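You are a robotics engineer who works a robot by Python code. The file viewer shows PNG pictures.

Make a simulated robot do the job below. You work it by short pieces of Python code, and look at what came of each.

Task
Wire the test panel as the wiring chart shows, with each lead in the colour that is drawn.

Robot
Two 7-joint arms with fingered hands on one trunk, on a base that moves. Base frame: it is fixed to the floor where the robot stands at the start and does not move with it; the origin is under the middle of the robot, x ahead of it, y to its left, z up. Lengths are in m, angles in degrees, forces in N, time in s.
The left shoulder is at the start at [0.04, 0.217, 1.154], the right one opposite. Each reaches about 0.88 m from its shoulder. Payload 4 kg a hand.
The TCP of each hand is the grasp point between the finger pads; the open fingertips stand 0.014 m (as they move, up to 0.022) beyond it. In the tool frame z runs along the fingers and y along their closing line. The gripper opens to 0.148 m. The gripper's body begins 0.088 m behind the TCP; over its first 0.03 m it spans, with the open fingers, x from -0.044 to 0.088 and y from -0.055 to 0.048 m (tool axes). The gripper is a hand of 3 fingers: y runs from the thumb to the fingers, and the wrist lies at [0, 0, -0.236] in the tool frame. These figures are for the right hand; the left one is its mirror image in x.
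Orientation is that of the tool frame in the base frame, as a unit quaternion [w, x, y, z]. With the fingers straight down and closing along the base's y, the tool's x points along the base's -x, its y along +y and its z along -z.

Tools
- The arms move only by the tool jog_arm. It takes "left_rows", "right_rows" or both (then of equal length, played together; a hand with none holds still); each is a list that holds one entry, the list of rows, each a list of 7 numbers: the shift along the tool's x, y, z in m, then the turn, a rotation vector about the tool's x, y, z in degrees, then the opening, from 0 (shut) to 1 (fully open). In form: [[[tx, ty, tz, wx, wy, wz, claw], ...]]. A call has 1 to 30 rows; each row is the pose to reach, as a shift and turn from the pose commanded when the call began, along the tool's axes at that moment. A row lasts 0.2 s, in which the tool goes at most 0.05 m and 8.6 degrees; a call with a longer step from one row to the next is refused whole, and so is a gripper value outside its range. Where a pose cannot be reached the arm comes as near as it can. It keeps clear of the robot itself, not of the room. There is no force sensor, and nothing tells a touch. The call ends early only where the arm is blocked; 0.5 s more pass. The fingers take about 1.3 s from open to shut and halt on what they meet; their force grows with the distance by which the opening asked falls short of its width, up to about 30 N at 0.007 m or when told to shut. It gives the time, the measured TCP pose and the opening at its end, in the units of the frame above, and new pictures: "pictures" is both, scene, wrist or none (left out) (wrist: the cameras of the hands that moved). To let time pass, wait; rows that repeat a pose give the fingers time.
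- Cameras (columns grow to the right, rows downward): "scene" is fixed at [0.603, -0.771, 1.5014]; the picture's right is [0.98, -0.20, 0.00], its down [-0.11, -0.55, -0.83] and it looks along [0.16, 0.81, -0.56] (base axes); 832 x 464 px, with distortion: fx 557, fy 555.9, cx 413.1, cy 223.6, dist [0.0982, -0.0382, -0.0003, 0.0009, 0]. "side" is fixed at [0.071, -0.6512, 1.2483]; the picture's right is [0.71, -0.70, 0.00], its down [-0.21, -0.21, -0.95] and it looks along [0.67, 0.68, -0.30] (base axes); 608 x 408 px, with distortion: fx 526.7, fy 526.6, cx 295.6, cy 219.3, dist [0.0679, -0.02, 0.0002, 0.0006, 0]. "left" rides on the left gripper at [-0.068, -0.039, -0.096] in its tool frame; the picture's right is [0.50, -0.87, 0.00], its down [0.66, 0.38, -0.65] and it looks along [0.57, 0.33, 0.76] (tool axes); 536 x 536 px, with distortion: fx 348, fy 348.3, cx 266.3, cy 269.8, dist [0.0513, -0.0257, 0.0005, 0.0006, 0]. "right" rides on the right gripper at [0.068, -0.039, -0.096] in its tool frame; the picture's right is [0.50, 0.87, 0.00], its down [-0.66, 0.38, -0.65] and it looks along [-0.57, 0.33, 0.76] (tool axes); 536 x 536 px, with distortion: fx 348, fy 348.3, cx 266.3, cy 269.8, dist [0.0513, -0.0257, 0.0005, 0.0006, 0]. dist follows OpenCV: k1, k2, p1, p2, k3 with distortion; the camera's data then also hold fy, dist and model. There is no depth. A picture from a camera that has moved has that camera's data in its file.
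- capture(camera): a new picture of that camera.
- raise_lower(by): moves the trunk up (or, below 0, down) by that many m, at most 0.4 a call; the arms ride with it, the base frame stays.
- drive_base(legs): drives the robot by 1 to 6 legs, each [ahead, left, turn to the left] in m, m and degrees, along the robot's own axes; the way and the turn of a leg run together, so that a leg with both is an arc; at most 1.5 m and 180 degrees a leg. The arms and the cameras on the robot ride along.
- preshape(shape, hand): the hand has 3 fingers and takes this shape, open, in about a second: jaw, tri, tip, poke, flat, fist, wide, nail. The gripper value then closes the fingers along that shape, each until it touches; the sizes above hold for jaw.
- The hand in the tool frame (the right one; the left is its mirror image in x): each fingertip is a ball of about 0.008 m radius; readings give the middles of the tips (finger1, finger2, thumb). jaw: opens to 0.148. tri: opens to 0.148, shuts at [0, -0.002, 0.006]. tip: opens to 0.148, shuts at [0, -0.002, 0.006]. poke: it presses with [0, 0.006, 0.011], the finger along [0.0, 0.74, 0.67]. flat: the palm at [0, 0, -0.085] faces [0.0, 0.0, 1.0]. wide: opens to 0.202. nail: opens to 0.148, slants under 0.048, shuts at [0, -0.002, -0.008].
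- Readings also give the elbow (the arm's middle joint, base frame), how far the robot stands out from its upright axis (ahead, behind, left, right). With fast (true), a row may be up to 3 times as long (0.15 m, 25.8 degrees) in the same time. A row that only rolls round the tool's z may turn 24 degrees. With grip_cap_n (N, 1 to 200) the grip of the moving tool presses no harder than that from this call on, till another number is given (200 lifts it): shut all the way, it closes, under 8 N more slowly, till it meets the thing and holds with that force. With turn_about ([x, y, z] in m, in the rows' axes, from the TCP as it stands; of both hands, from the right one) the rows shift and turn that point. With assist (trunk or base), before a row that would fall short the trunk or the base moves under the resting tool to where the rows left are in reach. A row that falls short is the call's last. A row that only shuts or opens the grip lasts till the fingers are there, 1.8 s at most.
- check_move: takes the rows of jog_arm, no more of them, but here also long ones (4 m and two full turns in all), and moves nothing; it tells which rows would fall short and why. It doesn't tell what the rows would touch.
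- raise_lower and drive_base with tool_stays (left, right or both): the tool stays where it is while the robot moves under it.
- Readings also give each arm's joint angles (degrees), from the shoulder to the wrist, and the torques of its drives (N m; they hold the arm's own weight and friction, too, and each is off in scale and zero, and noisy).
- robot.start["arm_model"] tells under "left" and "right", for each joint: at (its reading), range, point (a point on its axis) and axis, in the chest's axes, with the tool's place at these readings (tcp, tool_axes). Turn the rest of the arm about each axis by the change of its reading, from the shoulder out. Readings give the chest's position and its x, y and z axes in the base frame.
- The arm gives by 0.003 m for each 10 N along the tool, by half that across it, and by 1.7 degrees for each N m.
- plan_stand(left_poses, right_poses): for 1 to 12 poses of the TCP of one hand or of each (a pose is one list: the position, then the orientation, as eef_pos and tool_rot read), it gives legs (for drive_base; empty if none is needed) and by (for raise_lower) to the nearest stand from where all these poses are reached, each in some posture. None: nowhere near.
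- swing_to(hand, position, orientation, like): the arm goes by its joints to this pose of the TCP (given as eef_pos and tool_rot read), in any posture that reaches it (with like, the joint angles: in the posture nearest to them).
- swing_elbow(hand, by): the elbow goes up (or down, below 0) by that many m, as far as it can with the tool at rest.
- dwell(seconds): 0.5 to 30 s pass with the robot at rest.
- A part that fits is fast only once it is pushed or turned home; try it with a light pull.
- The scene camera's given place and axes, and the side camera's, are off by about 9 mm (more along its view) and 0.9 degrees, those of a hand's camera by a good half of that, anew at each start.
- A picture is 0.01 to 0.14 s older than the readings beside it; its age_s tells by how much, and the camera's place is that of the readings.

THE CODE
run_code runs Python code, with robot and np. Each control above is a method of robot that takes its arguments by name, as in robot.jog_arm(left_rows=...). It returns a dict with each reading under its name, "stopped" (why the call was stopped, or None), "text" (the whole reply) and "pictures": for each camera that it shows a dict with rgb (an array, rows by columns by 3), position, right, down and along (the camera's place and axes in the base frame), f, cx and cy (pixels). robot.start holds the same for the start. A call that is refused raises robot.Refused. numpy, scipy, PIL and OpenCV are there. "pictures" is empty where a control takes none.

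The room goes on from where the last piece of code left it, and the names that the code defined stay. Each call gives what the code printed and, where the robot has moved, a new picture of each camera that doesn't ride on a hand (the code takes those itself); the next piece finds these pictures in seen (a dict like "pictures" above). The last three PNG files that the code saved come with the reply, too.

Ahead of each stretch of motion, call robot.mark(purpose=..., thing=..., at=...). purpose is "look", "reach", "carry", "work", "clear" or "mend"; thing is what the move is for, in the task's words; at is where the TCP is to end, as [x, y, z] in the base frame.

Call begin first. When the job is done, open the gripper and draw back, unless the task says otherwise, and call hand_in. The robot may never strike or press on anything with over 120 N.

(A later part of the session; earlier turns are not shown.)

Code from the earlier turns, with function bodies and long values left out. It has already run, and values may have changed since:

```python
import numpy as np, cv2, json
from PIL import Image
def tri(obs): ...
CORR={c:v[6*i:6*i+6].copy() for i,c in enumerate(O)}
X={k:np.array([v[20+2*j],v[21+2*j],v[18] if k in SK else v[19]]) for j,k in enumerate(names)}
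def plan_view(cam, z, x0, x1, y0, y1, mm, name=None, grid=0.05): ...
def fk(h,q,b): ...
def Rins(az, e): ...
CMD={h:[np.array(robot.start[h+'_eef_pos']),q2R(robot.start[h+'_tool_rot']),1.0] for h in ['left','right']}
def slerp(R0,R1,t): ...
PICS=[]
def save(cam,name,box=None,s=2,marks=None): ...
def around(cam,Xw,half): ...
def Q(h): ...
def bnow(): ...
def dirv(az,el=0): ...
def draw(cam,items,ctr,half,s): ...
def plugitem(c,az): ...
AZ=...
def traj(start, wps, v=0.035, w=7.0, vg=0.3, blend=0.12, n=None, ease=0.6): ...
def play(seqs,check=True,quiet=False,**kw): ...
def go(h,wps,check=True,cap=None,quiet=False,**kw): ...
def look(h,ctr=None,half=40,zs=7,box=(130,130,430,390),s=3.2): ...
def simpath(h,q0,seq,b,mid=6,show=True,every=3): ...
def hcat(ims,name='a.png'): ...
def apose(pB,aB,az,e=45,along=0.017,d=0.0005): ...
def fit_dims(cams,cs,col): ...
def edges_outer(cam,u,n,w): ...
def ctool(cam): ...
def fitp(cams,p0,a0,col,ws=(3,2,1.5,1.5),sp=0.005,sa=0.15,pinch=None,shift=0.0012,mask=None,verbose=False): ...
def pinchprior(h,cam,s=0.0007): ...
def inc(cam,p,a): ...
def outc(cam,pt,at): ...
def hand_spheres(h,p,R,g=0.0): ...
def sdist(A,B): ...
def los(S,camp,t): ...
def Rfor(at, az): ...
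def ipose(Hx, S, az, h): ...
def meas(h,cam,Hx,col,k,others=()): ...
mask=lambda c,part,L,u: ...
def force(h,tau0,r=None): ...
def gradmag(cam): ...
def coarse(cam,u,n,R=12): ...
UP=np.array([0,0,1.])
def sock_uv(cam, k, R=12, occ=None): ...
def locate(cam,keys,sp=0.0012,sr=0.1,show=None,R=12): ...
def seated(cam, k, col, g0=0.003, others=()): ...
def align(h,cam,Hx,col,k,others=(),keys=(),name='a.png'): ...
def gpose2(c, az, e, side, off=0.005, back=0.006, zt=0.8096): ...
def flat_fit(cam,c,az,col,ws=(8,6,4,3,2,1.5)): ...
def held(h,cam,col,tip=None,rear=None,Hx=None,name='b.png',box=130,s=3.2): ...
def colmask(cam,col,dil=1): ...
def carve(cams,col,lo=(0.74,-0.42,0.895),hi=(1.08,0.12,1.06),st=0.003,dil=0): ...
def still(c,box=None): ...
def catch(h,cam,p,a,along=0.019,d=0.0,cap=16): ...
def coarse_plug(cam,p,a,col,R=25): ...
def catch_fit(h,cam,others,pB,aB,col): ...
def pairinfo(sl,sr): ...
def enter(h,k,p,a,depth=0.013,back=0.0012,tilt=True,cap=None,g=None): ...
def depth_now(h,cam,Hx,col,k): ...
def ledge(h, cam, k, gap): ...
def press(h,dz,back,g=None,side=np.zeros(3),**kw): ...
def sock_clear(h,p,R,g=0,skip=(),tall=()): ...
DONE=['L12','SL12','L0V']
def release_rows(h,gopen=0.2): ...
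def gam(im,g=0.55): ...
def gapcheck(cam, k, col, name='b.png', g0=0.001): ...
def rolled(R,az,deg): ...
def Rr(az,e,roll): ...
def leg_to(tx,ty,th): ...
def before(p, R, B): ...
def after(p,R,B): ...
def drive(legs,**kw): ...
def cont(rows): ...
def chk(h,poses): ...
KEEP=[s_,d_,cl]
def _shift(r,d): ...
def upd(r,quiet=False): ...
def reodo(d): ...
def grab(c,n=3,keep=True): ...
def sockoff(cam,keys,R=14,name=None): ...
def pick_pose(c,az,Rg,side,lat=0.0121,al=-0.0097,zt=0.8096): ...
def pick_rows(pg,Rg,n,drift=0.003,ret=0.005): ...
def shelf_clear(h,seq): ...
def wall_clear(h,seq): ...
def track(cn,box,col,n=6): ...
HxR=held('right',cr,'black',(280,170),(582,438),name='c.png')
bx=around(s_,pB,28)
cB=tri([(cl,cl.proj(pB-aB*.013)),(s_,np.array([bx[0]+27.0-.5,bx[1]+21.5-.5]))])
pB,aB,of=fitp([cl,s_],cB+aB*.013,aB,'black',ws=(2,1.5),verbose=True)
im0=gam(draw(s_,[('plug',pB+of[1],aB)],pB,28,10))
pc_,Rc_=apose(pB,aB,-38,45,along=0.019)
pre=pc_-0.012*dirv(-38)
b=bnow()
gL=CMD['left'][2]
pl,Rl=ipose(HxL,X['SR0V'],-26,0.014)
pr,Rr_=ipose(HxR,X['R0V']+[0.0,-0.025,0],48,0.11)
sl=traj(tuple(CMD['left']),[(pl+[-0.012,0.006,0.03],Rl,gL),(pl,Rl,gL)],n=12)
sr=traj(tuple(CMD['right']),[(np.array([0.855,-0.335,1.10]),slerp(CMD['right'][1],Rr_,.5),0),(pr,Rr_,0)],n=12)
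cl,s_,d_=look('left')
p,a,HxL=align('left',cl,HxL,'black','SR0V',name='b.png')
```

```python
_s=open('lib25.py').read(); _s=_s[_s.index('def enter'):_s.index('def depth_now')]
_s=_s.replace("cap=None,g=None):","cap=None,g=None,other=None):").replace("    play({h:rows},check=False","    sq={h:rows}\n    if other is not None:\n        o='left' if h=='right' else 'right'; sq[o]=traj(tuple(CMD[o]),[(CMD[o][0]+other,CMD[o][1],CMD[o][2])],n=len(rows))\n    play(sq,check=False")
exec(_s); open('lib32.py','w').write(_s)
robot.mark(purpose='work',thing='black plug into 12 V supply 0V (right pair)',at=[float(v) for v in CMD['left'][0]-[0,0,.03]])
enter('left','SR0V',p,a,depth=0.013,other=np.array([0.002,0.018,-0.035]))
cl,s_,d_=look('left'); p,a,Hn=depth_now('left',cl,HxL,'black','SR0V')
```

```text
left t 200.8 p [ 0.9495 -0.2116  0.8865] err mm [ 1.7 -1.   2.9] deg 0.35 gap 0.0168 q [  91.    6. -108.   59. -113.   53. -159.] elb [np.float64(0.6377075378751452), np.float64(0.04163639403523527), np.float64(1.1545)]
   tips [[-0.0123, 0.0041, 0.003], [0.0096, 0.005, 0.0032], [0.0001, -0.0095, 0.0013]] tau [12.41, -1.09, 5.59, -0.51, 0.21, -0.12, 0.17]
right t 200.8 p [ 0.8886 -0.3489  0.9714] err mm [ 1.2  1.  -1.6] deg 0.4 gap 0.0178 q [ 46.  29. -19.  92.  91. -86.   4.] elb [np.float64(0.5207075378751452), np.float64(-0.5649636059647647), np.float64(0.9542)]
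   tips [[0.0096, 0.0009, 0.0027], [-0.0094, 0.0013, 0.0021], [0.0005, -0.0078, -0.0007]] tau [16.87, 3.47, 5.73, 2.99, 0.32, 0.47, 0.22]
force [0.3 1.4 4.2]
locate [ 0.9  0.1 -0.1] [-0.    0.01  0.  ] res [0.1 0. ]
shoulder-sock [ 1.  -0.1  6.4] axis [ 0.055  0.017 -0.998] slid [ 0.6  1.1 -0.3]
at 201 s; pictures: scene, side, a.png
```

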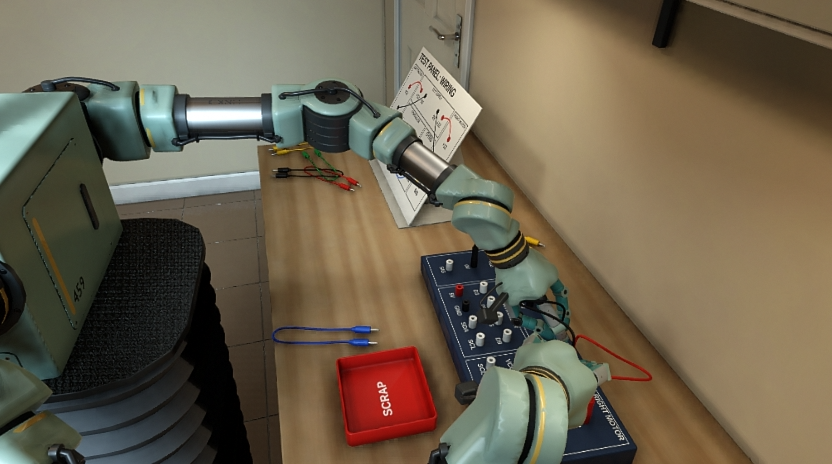

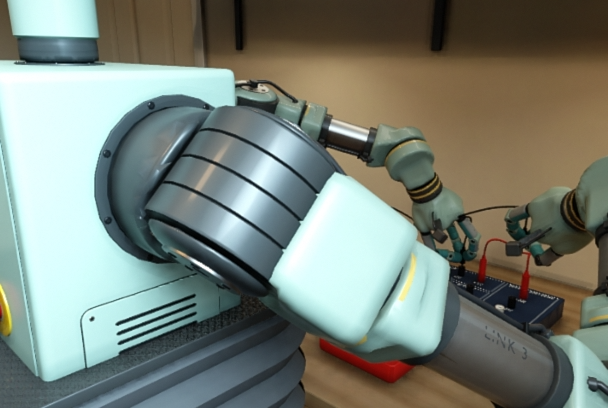

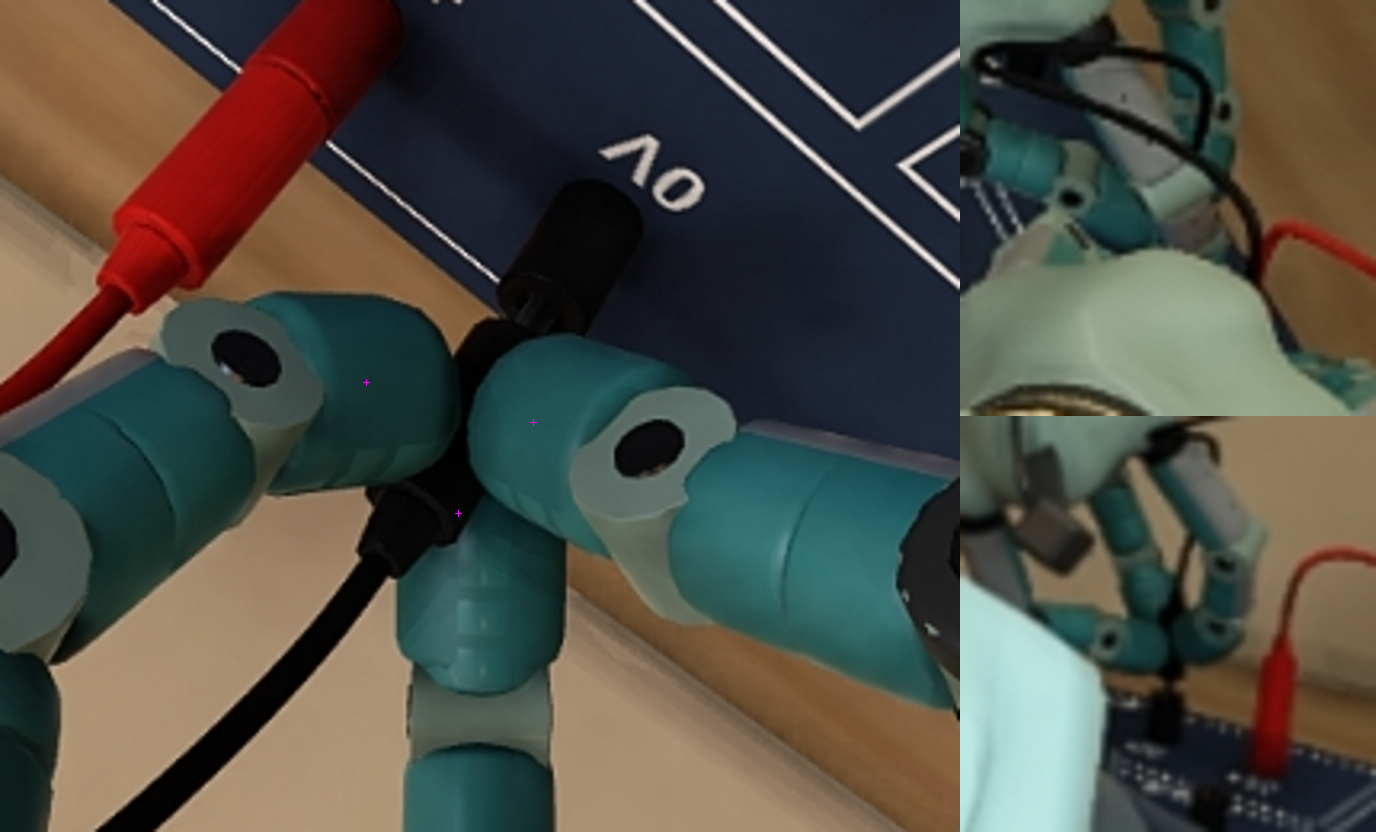

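```python
press('left',0.018,0.0005,g=0.01,grip_cap_n=200)
cl,s_,d_=look('left'); Image.fromarray(gam(save(cl,None,box=around(cl,X['SR0V']+[0,0,.003],55),s=7),.45)).save('b.png')
```

```text
left t 202.3 p [ 0.949  -0.2121  0.8802] err mm [ 1.7 -1.7 14.6] deg 1.18 gap 0.0155 q [  90.    6. -108.   58. -114.   51. -158.] elb [np.float64(0.6421075378751453), np.float64(0.04323639403523528), np.float64(1.1495)]
   tips [[-0.0114, 0.0016, 0.0032], [0.009, 0.0052, 0.0032], [0.0003, -0.0041, 0.0005]] tau [5.02, -1.38, -0.32, 0.01, 1.02, 0.75, 0.06]
force [-2.4  2.6 18.1]
at 202 s; pictures: scene, side, a.png, b.png
```

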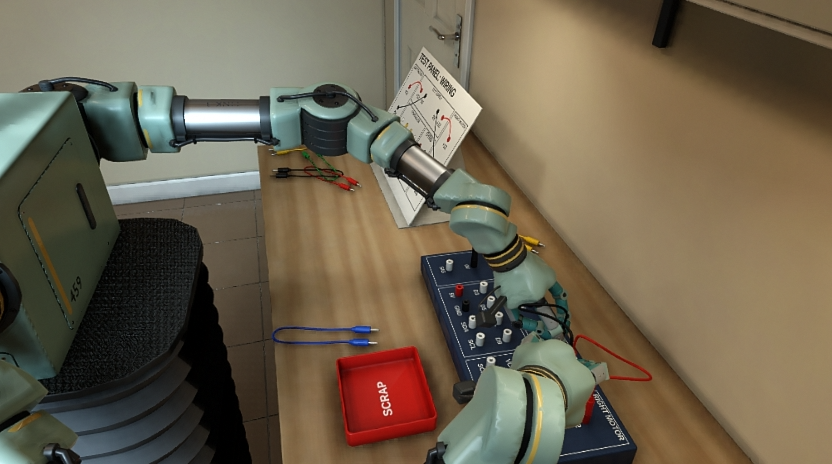

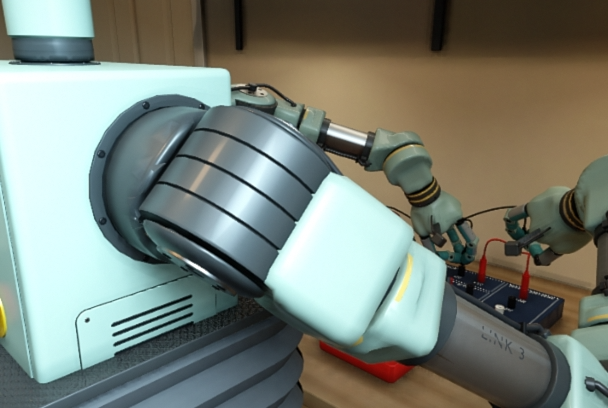

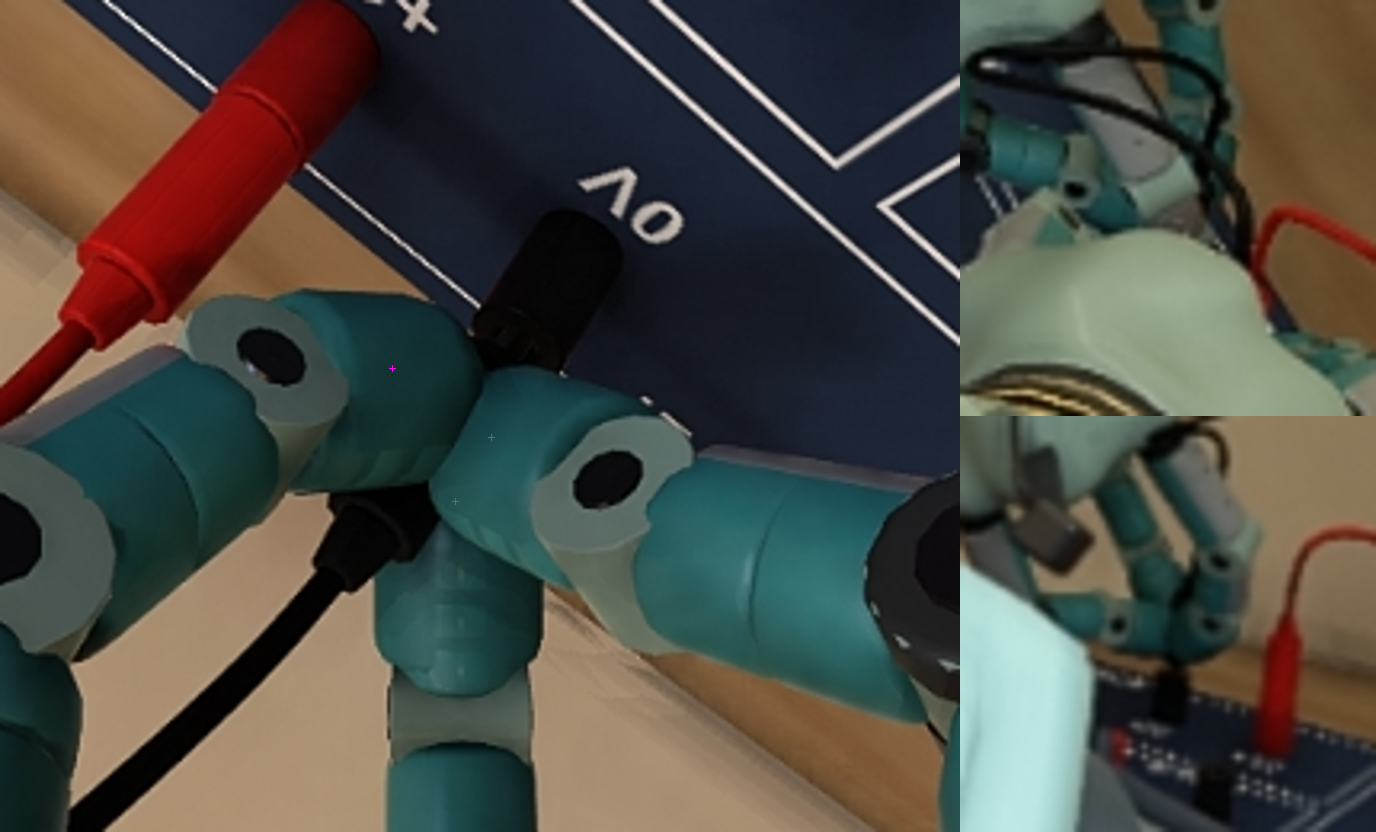

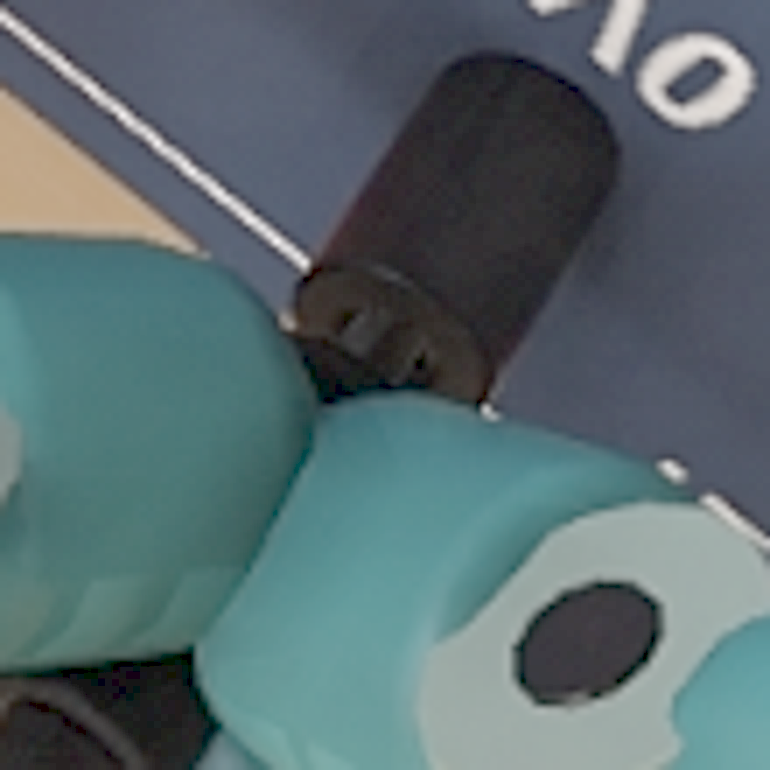

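```python
locate(cl,['SR0V']); S=X['SR0V']
p,a=seated(cl,'SR0V','black',g0=0.004)
Image.fromarray(gam(draw(cl,[('plug',p,a),('sock',S,UP)],S+[0,0,.012],85,5),.5)).save('b.png')
t,R=ctool(cl); f=t+np.array(cl.st['left_fingertips'])@R.T; print(((f-S)*1e3).round(1))
```

```text
locate [ 1.7 -0.  -0.1] [0.   0.02 0.  ] res [ 0.1 -0. ]
SR0V gap mm 4.2 lean deg x,y [ 1.4 -3.9]
[[-7.2 -9.5 18.6]
 [ 4.8  7.3 20.6]
 [-7.4  3.7 17.6]]
at 202 s; pictures: b.png
```

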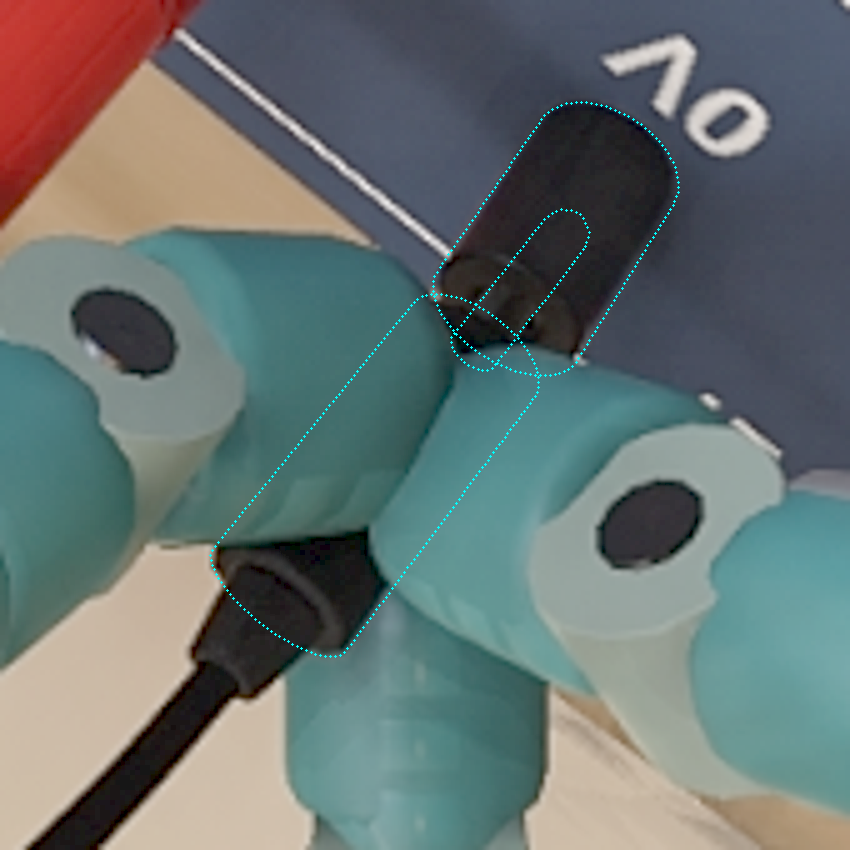

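```python
press('left',0.002,0,side=np.array([-0.0022,0.003,0]))
cl,s_,d_=look('left'); Image.fromarray(gam(save(cl,None,box=around(cl,X['SR0V']+[0,0,.008],75),s=5.5),.45)).save('b.png')
```

```text
left t 203.3 p [ 0.947  -0.2086  0.8754] err mm [ 1.9 -1.2 11.8] deg 1.14 gap 0.014 q [  89.    6. -109.   60. -115.   51. -157.] elb [np.float64(0.6369075378751453), np.float64(0.045536394035235274), np.float64(1.1428)]
   tips [[-0.0117, 0.0002, 0.003], [0.0081, 0.0049, 0.0026], [0.0002, -0.0002, -0.0019]] tau [5.82, -0.16, -0.64, 0.64, 1.1, 1.04, 0.01]
force [ 0.6  0.5 15.9]
at 203 s; pictures: scene, side, a.png, b.png
```

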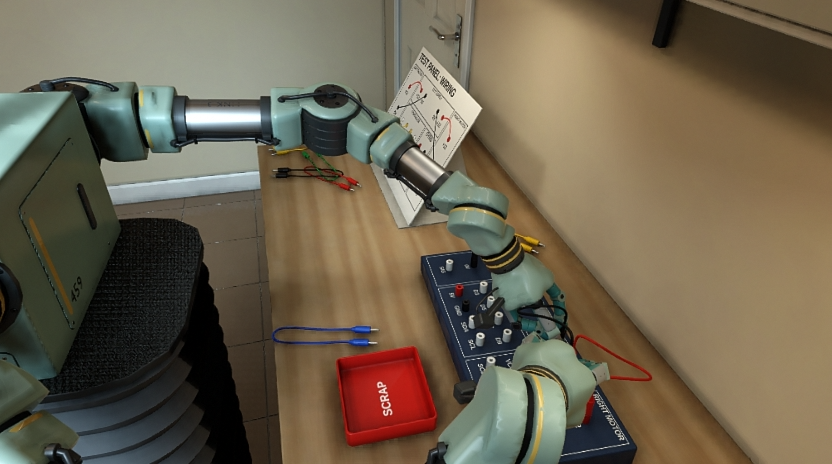

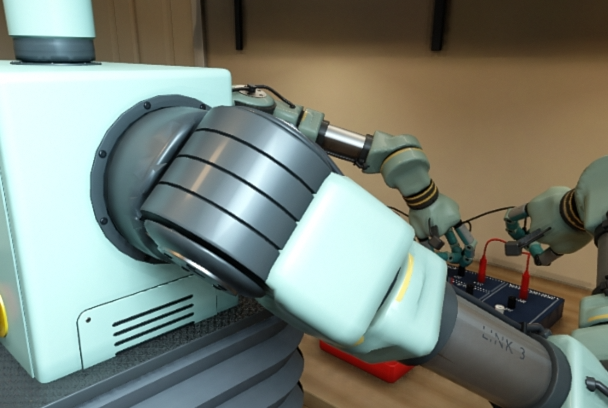

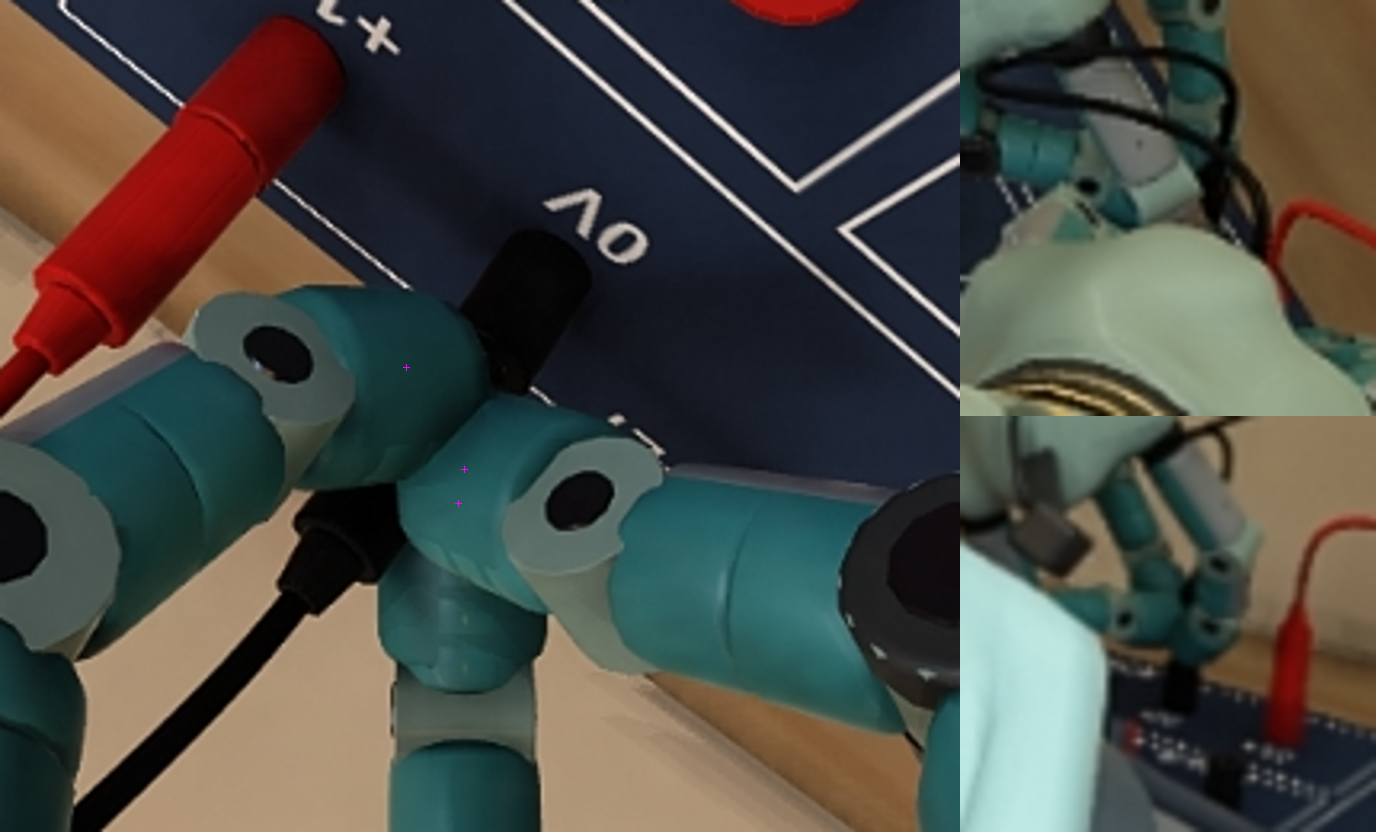

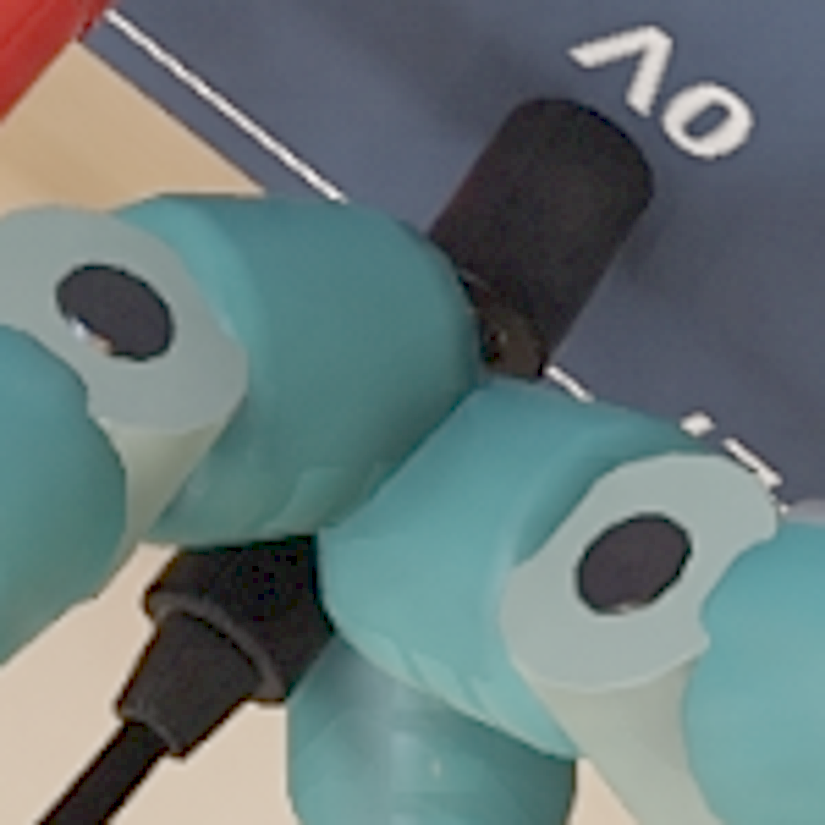

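```python
cl.set(CORR['left']); 
c0=locate(cl,['SR0V']); 
robot.mark(purpose='mend',thing='black plug in 12 V supply 0V (right pair)',at=[float(v) for v in X['SR0V']+[0,0,.03]])
ledge('left',cl,'SR0V',0.004)
cl,s_,d_=look('left'); locate(cl,['SR0V']); t,R=ctool(cl); f=t+np.array(cl.st['left_fingertips'])@R.T; print(((f-S)*1e3).round(1))
Image.fromarray(gam(save(cl,None,box=around(cl,X['SR0V']+[0,0,.012],75),s=5.5),.45)).save('b.png')
```

```text
locate [-0.7  1.7  0.1] [-0.02 -0.01 -0.  ] res [-0.1  0.1]
shift [-1.5 -0.7 17.8]
left t 206.2 p [ 0.9464 -0.2104  0.8942] err mm [ 0.9 -1.1  1. ] deg 0.22 gap 0.0104 q [  92.    6. -109.   60. -113.   53. -159.] elb [np.float64(0.6386075378751452), np.float64(0.044636394035235276), np.float64(1.1631)]
   tips [[-0.009, 0.0056, 0.0039], [0.011, 0.0049, 0.0039], [0.0003, -0.0071, 0.0034]] tau [13.29, -0.57, 6.33, -0.48, 0.15, -0.21, 0.14]
locate [ 0.8 -0.3 -0.1] [0.01 0.01 0.  ] res [ 0.1 -0. ]
[[-4.5 -8.8 34.6]
 [ 4.1  9.3 34.3]
 [-9.9  4.5 28. ]]
at 206 s; pictures: scene, side, a.png, b.png
```

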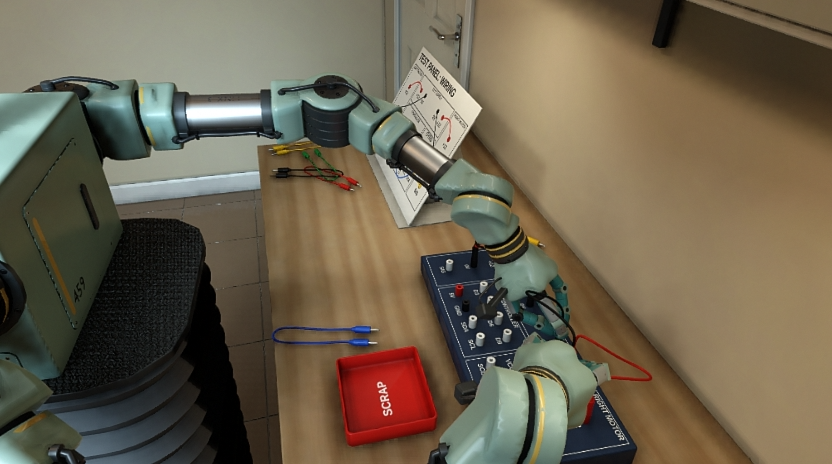

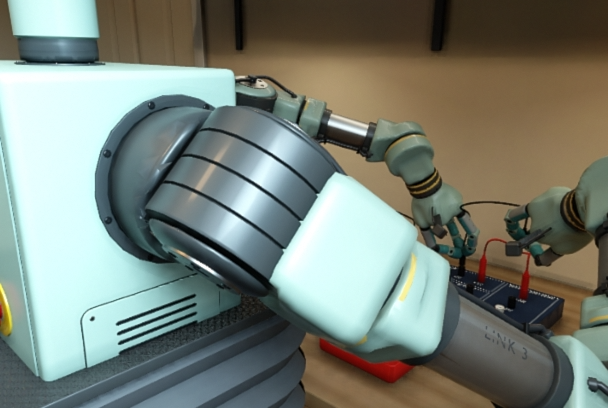

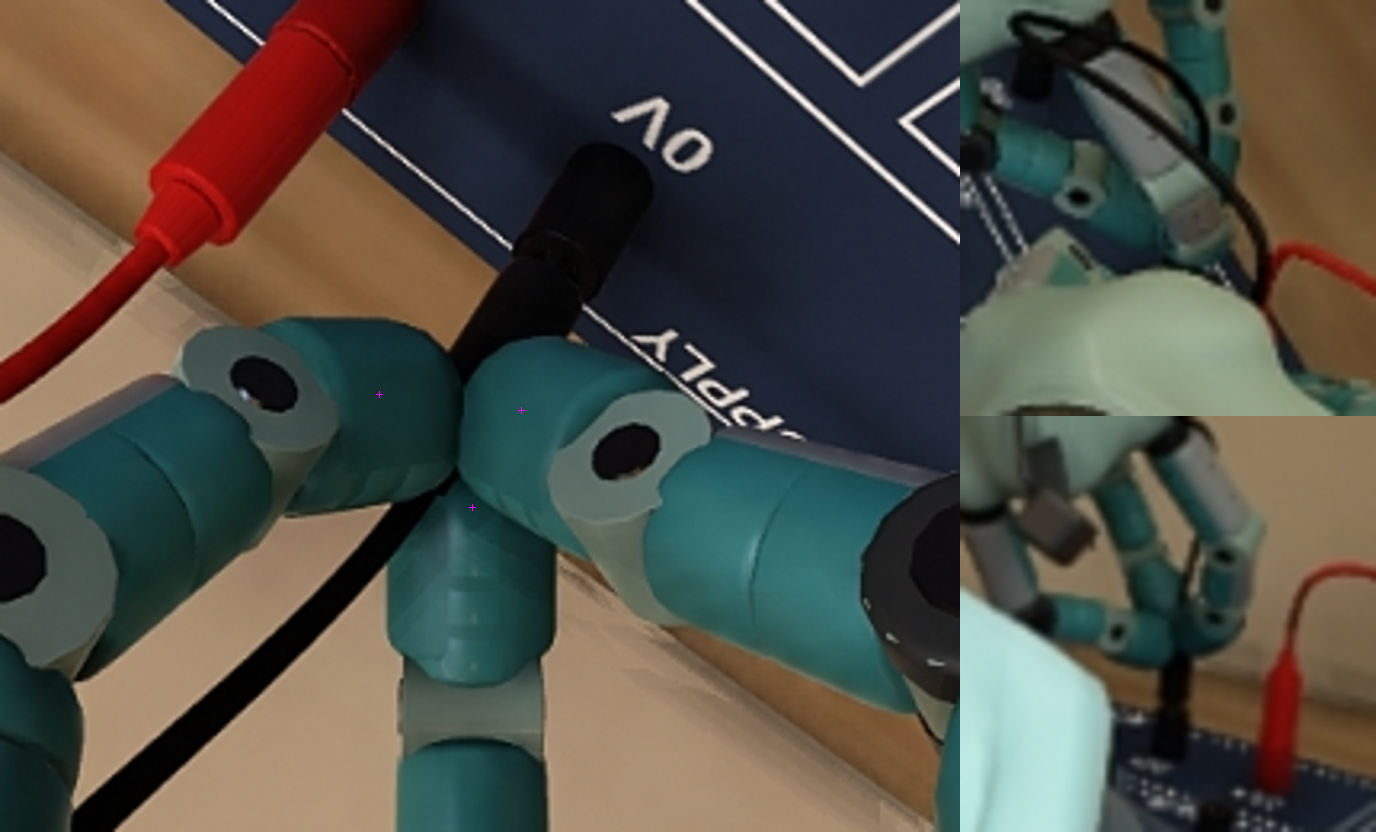

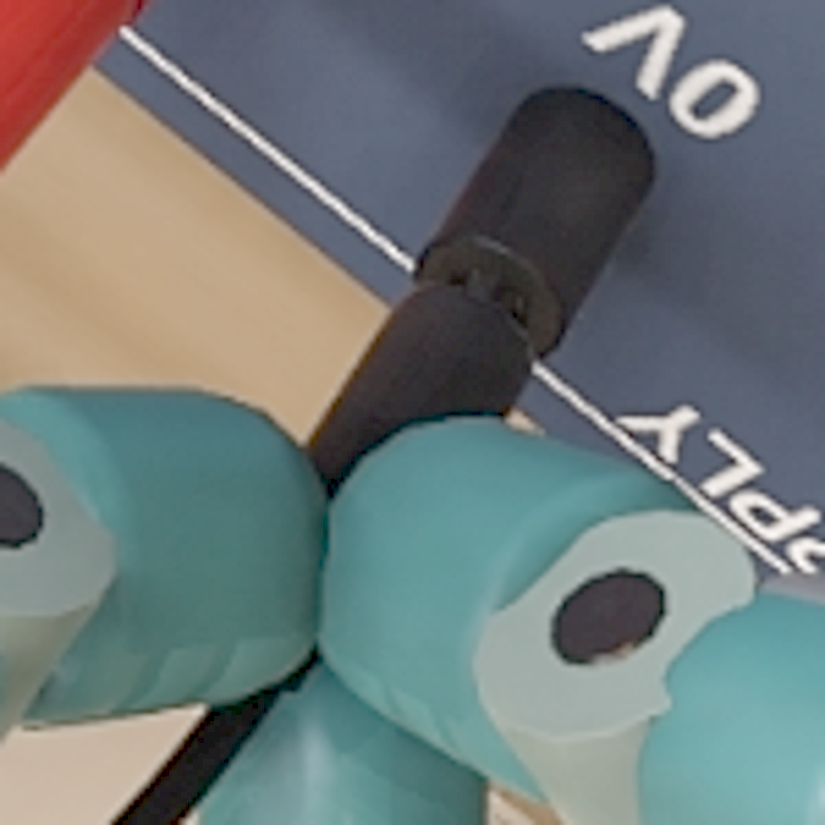

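```python
robot.mark(purpose='work',thing='black plug into 12 V supply 0V (right pair)',at=[float(v) for v in X['SR0V']+[0,0,.026]])
press('left',0.014,0.003)
cl,s_,d_=look('left'); Image.fromarray(gam(save(cl,None,box=around(cl,X['SR0V']+[0,0,.008],75),s=5.5),.45)).save('b.png')
```

```text
left t 207.4 p [ 0.9446 -0.2099  0.8891] err mm [ 1.8 -1.9  9.9] deg 0.73 gap 0.0079 q [  91.    7. -109.   61. -114.   52. -157.] elb [np.float64(0.6398075378751452), np.float64(0.04613639403523528), np.float64(1.1566)]
   tips [[-0.0091, 0.0064, 0.0045], [0.0099, 0.0068, 0.0052], [0.0, -0.0058, 0.0041]] tau [7.48, -1.46, 1.65, 0.44, 1.07, 0.61, 0.15]
force [ 0.9  1.8 12.6]
at 207 s; pictures: scene, side, a.png, b.png
```

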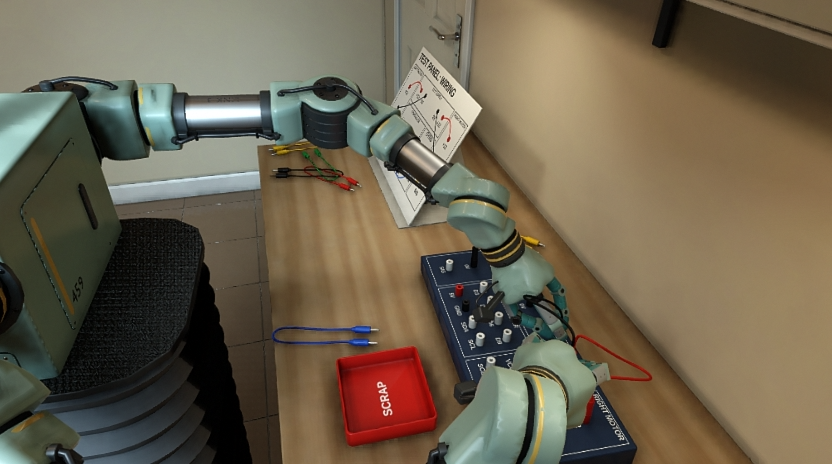

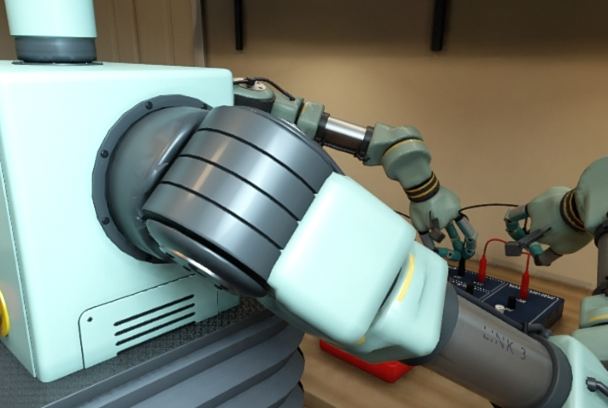

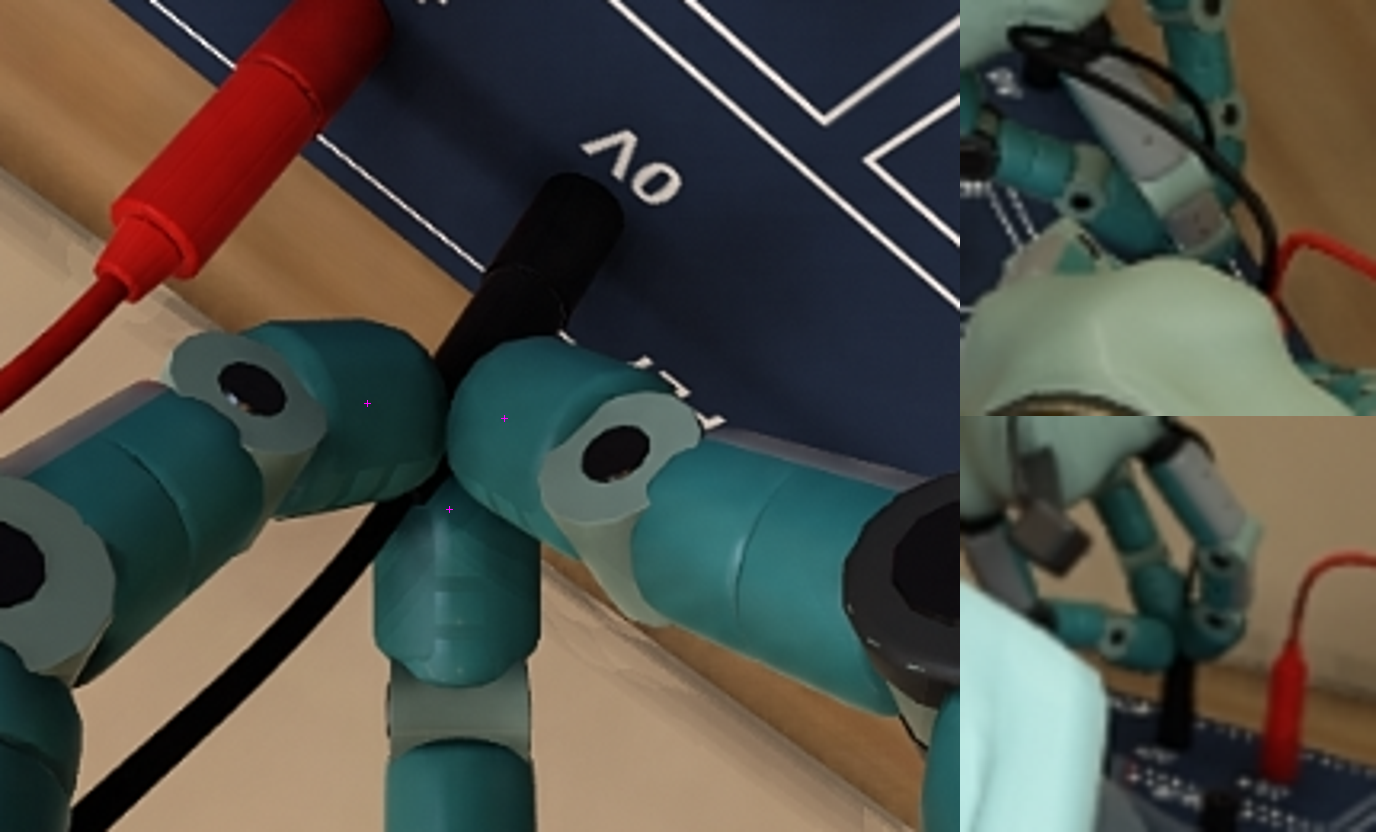

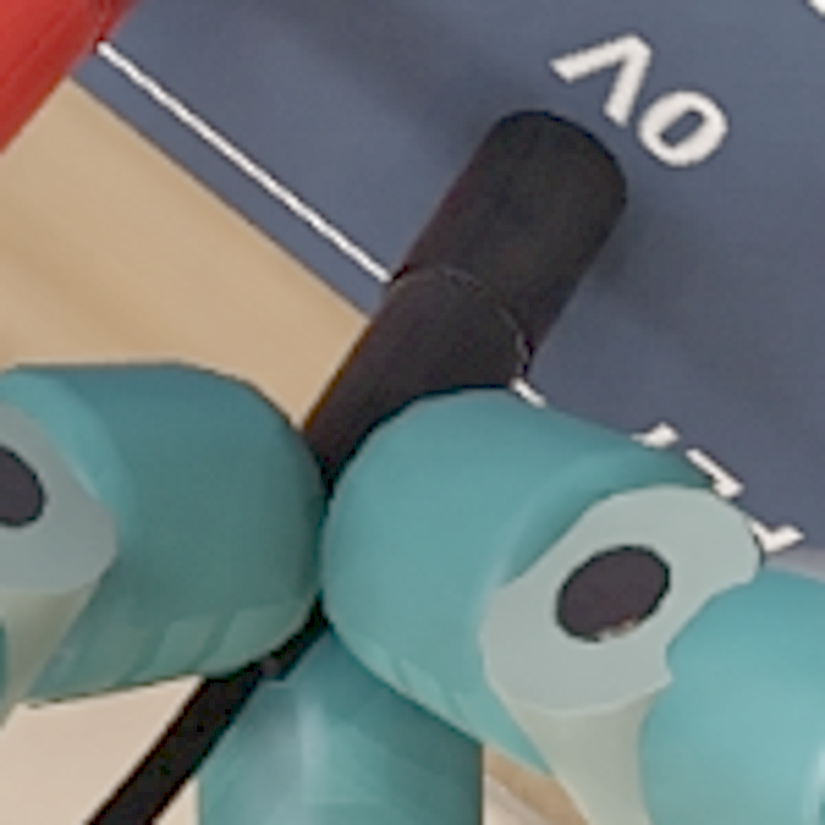

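```python
DONE.append('SR0V')
sA=KEEP[0]; lB=[c for c in PICS if c.name=='left' and abs(c.st['t']-118.0)<.05][0]; print(lB.p)
lB.p0=lB.p0+np.array([-0.0012,0.0048,0]); lB.set(CORR['left'])
ims=[]
for k,c0 in [('Y2a',(1.025,0.113)),('Y2b',(1.048,0.133))]:
    c0=np.r_[c0,0.806]; p=coarse_plug(sA,c0+dirv(-45)*.013,dirv(-45),'yellow',5); c0=sA.onz(sA.proj(p-dirv(-45)*.013),0.806)
    c,az=flat_fit(sA,c0,-45,'yellow',ws=(3,2,1.5,1.5)); c2,az2=flat_fit(lB,c,az,'yellow',ws=(4,3,2,1.5)); print(k,c,az,c2,az2); X[k]=c; AZ[k]=az
    ims+=[draw(sA,[plugitem(c,az)],c,25,8),draw(lB,[plugitem(c2,az2)],c2,25,8)]
hcat(ims,'b.png')
E=[(0.80,0.23,0.802),(0.95,0.246,1.065),(0.985,0.079,0.842)]
hcat([save(sA,None,box=(340,30,580,290),s=3.4,marks=E),save(lB,None,box=(60,20,400,360),s=2.6,marks=E)],'a.png')
plan_view(sA,0.80,0.76,1.16,0.0,0.34,0.45,'c.png',grid=0.02);
```

```text
[0.5325 0.0612 1.0603]
Y2a [1.0276 0.1079 0.806 ] -50.4147221117685 [1.027 0.106 0.806] -47.871286470271656
Y2b [1.0507 0.127  0.806 ] -47.44263011255769 [1.0493 0.1247 0.806 ] -49.90617739453167
at 207 s; pictures: b.png, a.png, c.png
```

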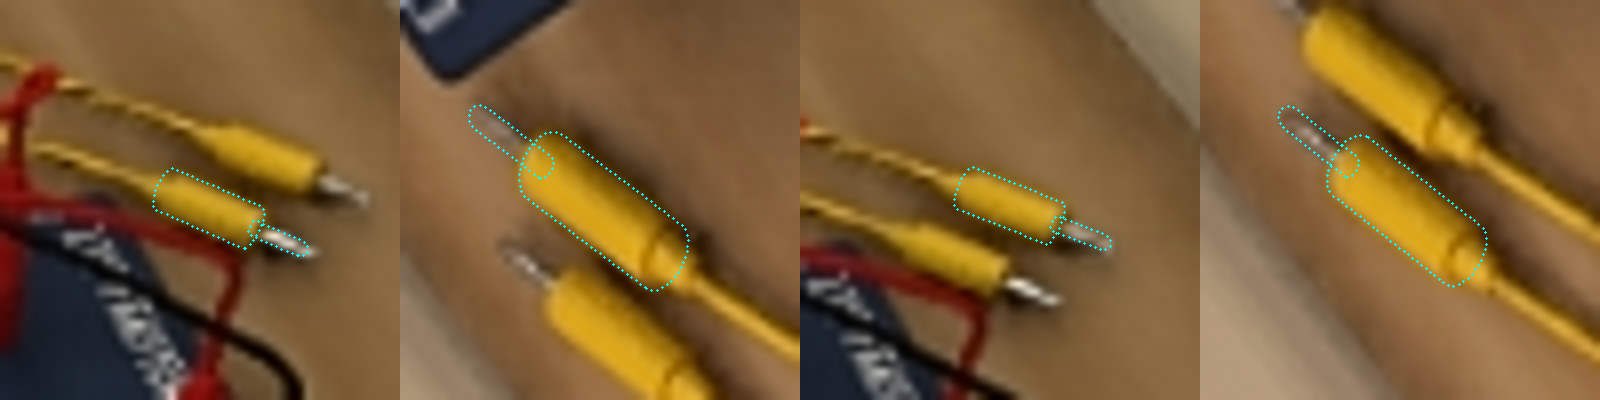

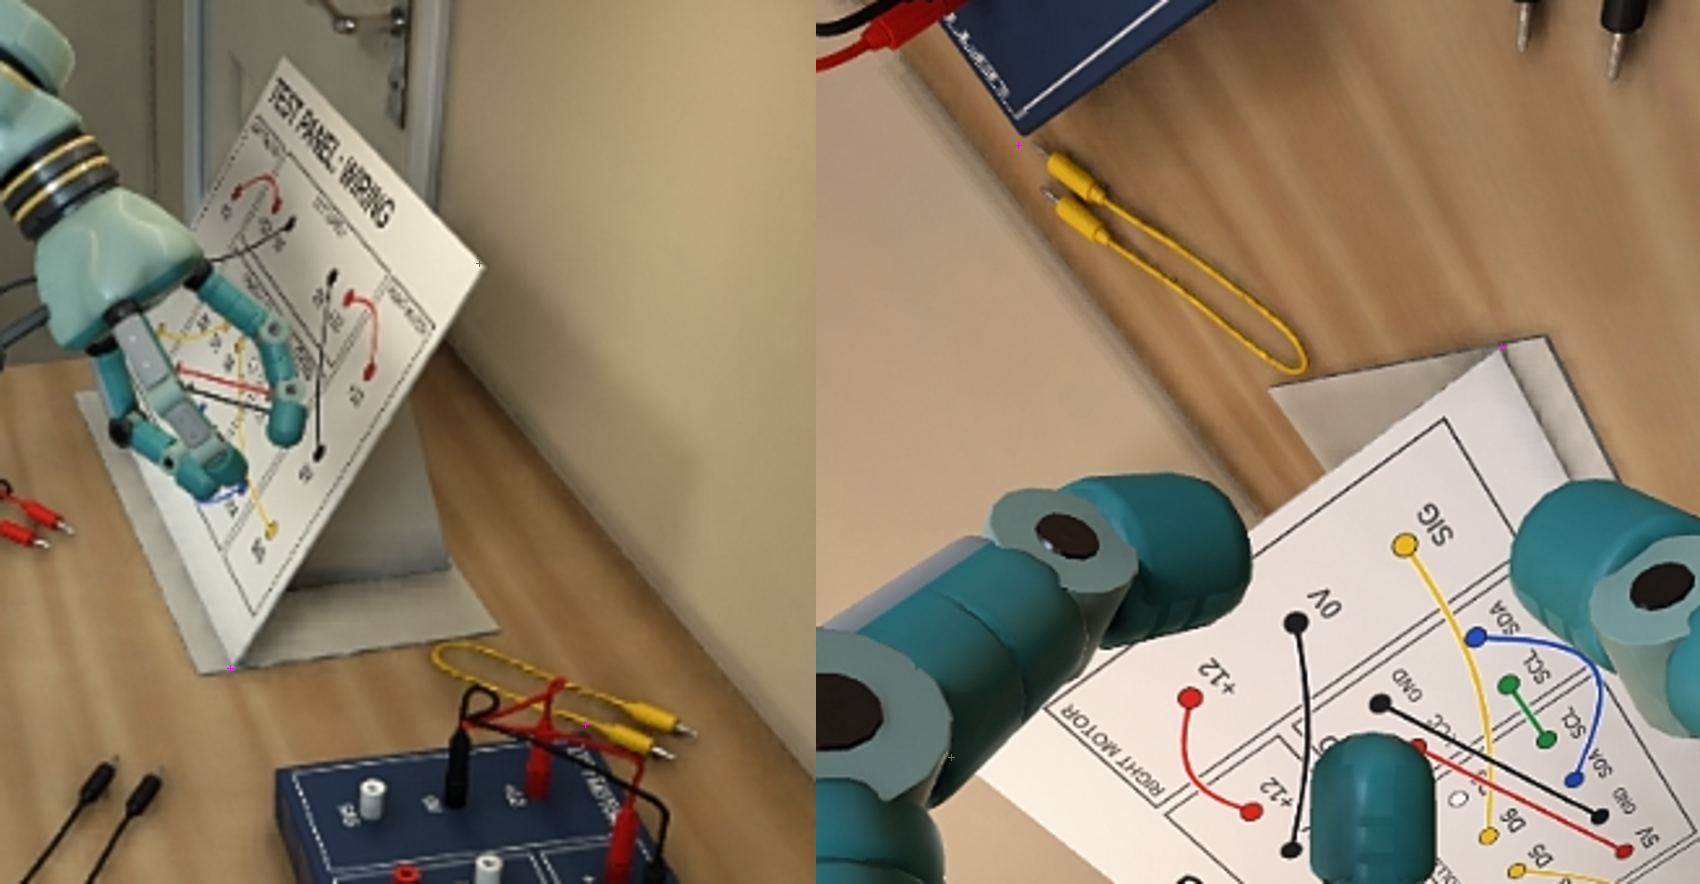

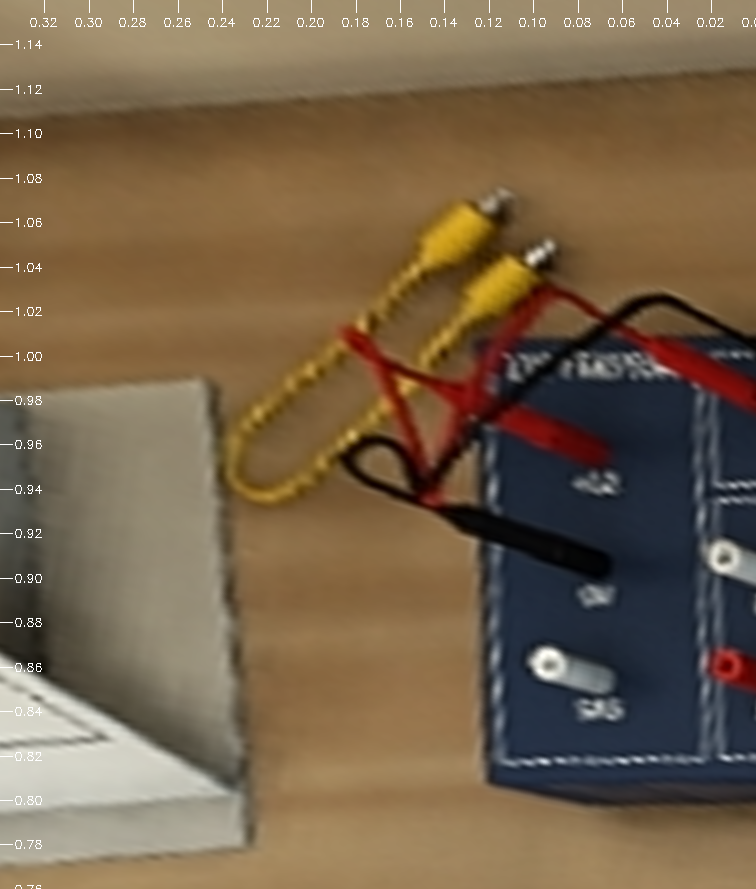

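```python
rows,bk=release_rows('left',gopen=0.17); p1,R1,g1=rows[-1]
sl=rows+traj(rows[-1],[(p1+bk*0.04+[0,0,.012],R1,0.17),(p1+bk*0.11+[0,0,.07],Rins(-26,50),0.2),(np.array([0.80,-0.12,1.04]),Rins(-26,47),0.2)],v=0.03)
cr=grab('right'); HxR=held('right',cr,'black',Hx=HxR,name=None)
pr,Rr_=ipose(HxR,X['R0V']+[0,-0.003,0],48,0.014)
sr=traj(tuple(CMD['right']),[(pr+[-0.001,-0.002,0.025],Rr_,0),(pr,Rr_,0)],n=7); sr=[tuple(CMD['right'])]*(len(sl)-7)+sr
pairinfo(sl,sr)
robot.mark(purpose='carry',thing='black lead to right motor 0V',at=[float(v) for v in pr])
play({'left':sl,'right':sr})
cr,s_,d_=look('right'); cl=grab('left'); save(cl,'c.png',s=1.6)
p,a,HxR=align('right',cr,HxR,'black','R0V',name='b.png')
```

```text
world [ 0.8961 -0.3395  0.9487] [-0.004  0.018 -1.   ] | in hand [ -0.5 -12.2  22.2] [-0.011 -0.844  0.536] theta 58 pinch above shoulder 21.9 axis beyond tips 9.6
hand gap 0.083 span [0.18, 0.17, 0.17, 0.18, 0.2, 0.24, 0.27]
left t 211.0 p [ 0.8001 -0.1187  1.0428] err mm [0.1 1.3 2.8] deg 0.28 gap 0.0287 q [ 113.   34. -110.  118. -136.   65. -125.] elb [np.float64(0.5724075378751453), np.float64(0.21263639403523527), np.float64(1.2808)]
   tips [[-0.0194, 0.0109, 0.0063], [0.0186, 0.0105, 0.0059], [0.0002, -0.0231, 0.0064]] tau [11.02, -1.4, 8.04, -1.65, -0.63, -0.3, 0.11]
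right t 211.0 p [ 0.8865 -0.3458  0.9113] err mm [ 1.5  0.4 -0.9] deg 0.23 gap 0.0178 q [ 39.  26. -17.  90.  87. -82.  -4.] elb [np.float64(0.4992075378751453), np.float64(-0.5473636059647646), np.float64(0.9231)]
   tips [[0.0096, 0.0009, 0.0027], [-0.0094, 0.0013, 0.0021], [0.0005, -0.0078, -0.0007]] tau [17.5, 4.86, 6.42, 2.3, 0.34, 0.56, 0.04]
locate [ 4.2 -2.  -0.1] [0.02 0.02 0.01] res [ 0.1 -0.1]
own  tip [-0.1  1.8 13. ] axis [ 0.031  0.007 -1.   ]
in hand [ -0.5 -12.1  22. ] [-0.031 -0.829  0.559] theta 56 moved [ 0.   0.1 -0.2] turned 2.0
at 211 s; pictures: scene, side, a.png, c.png, b.png
```

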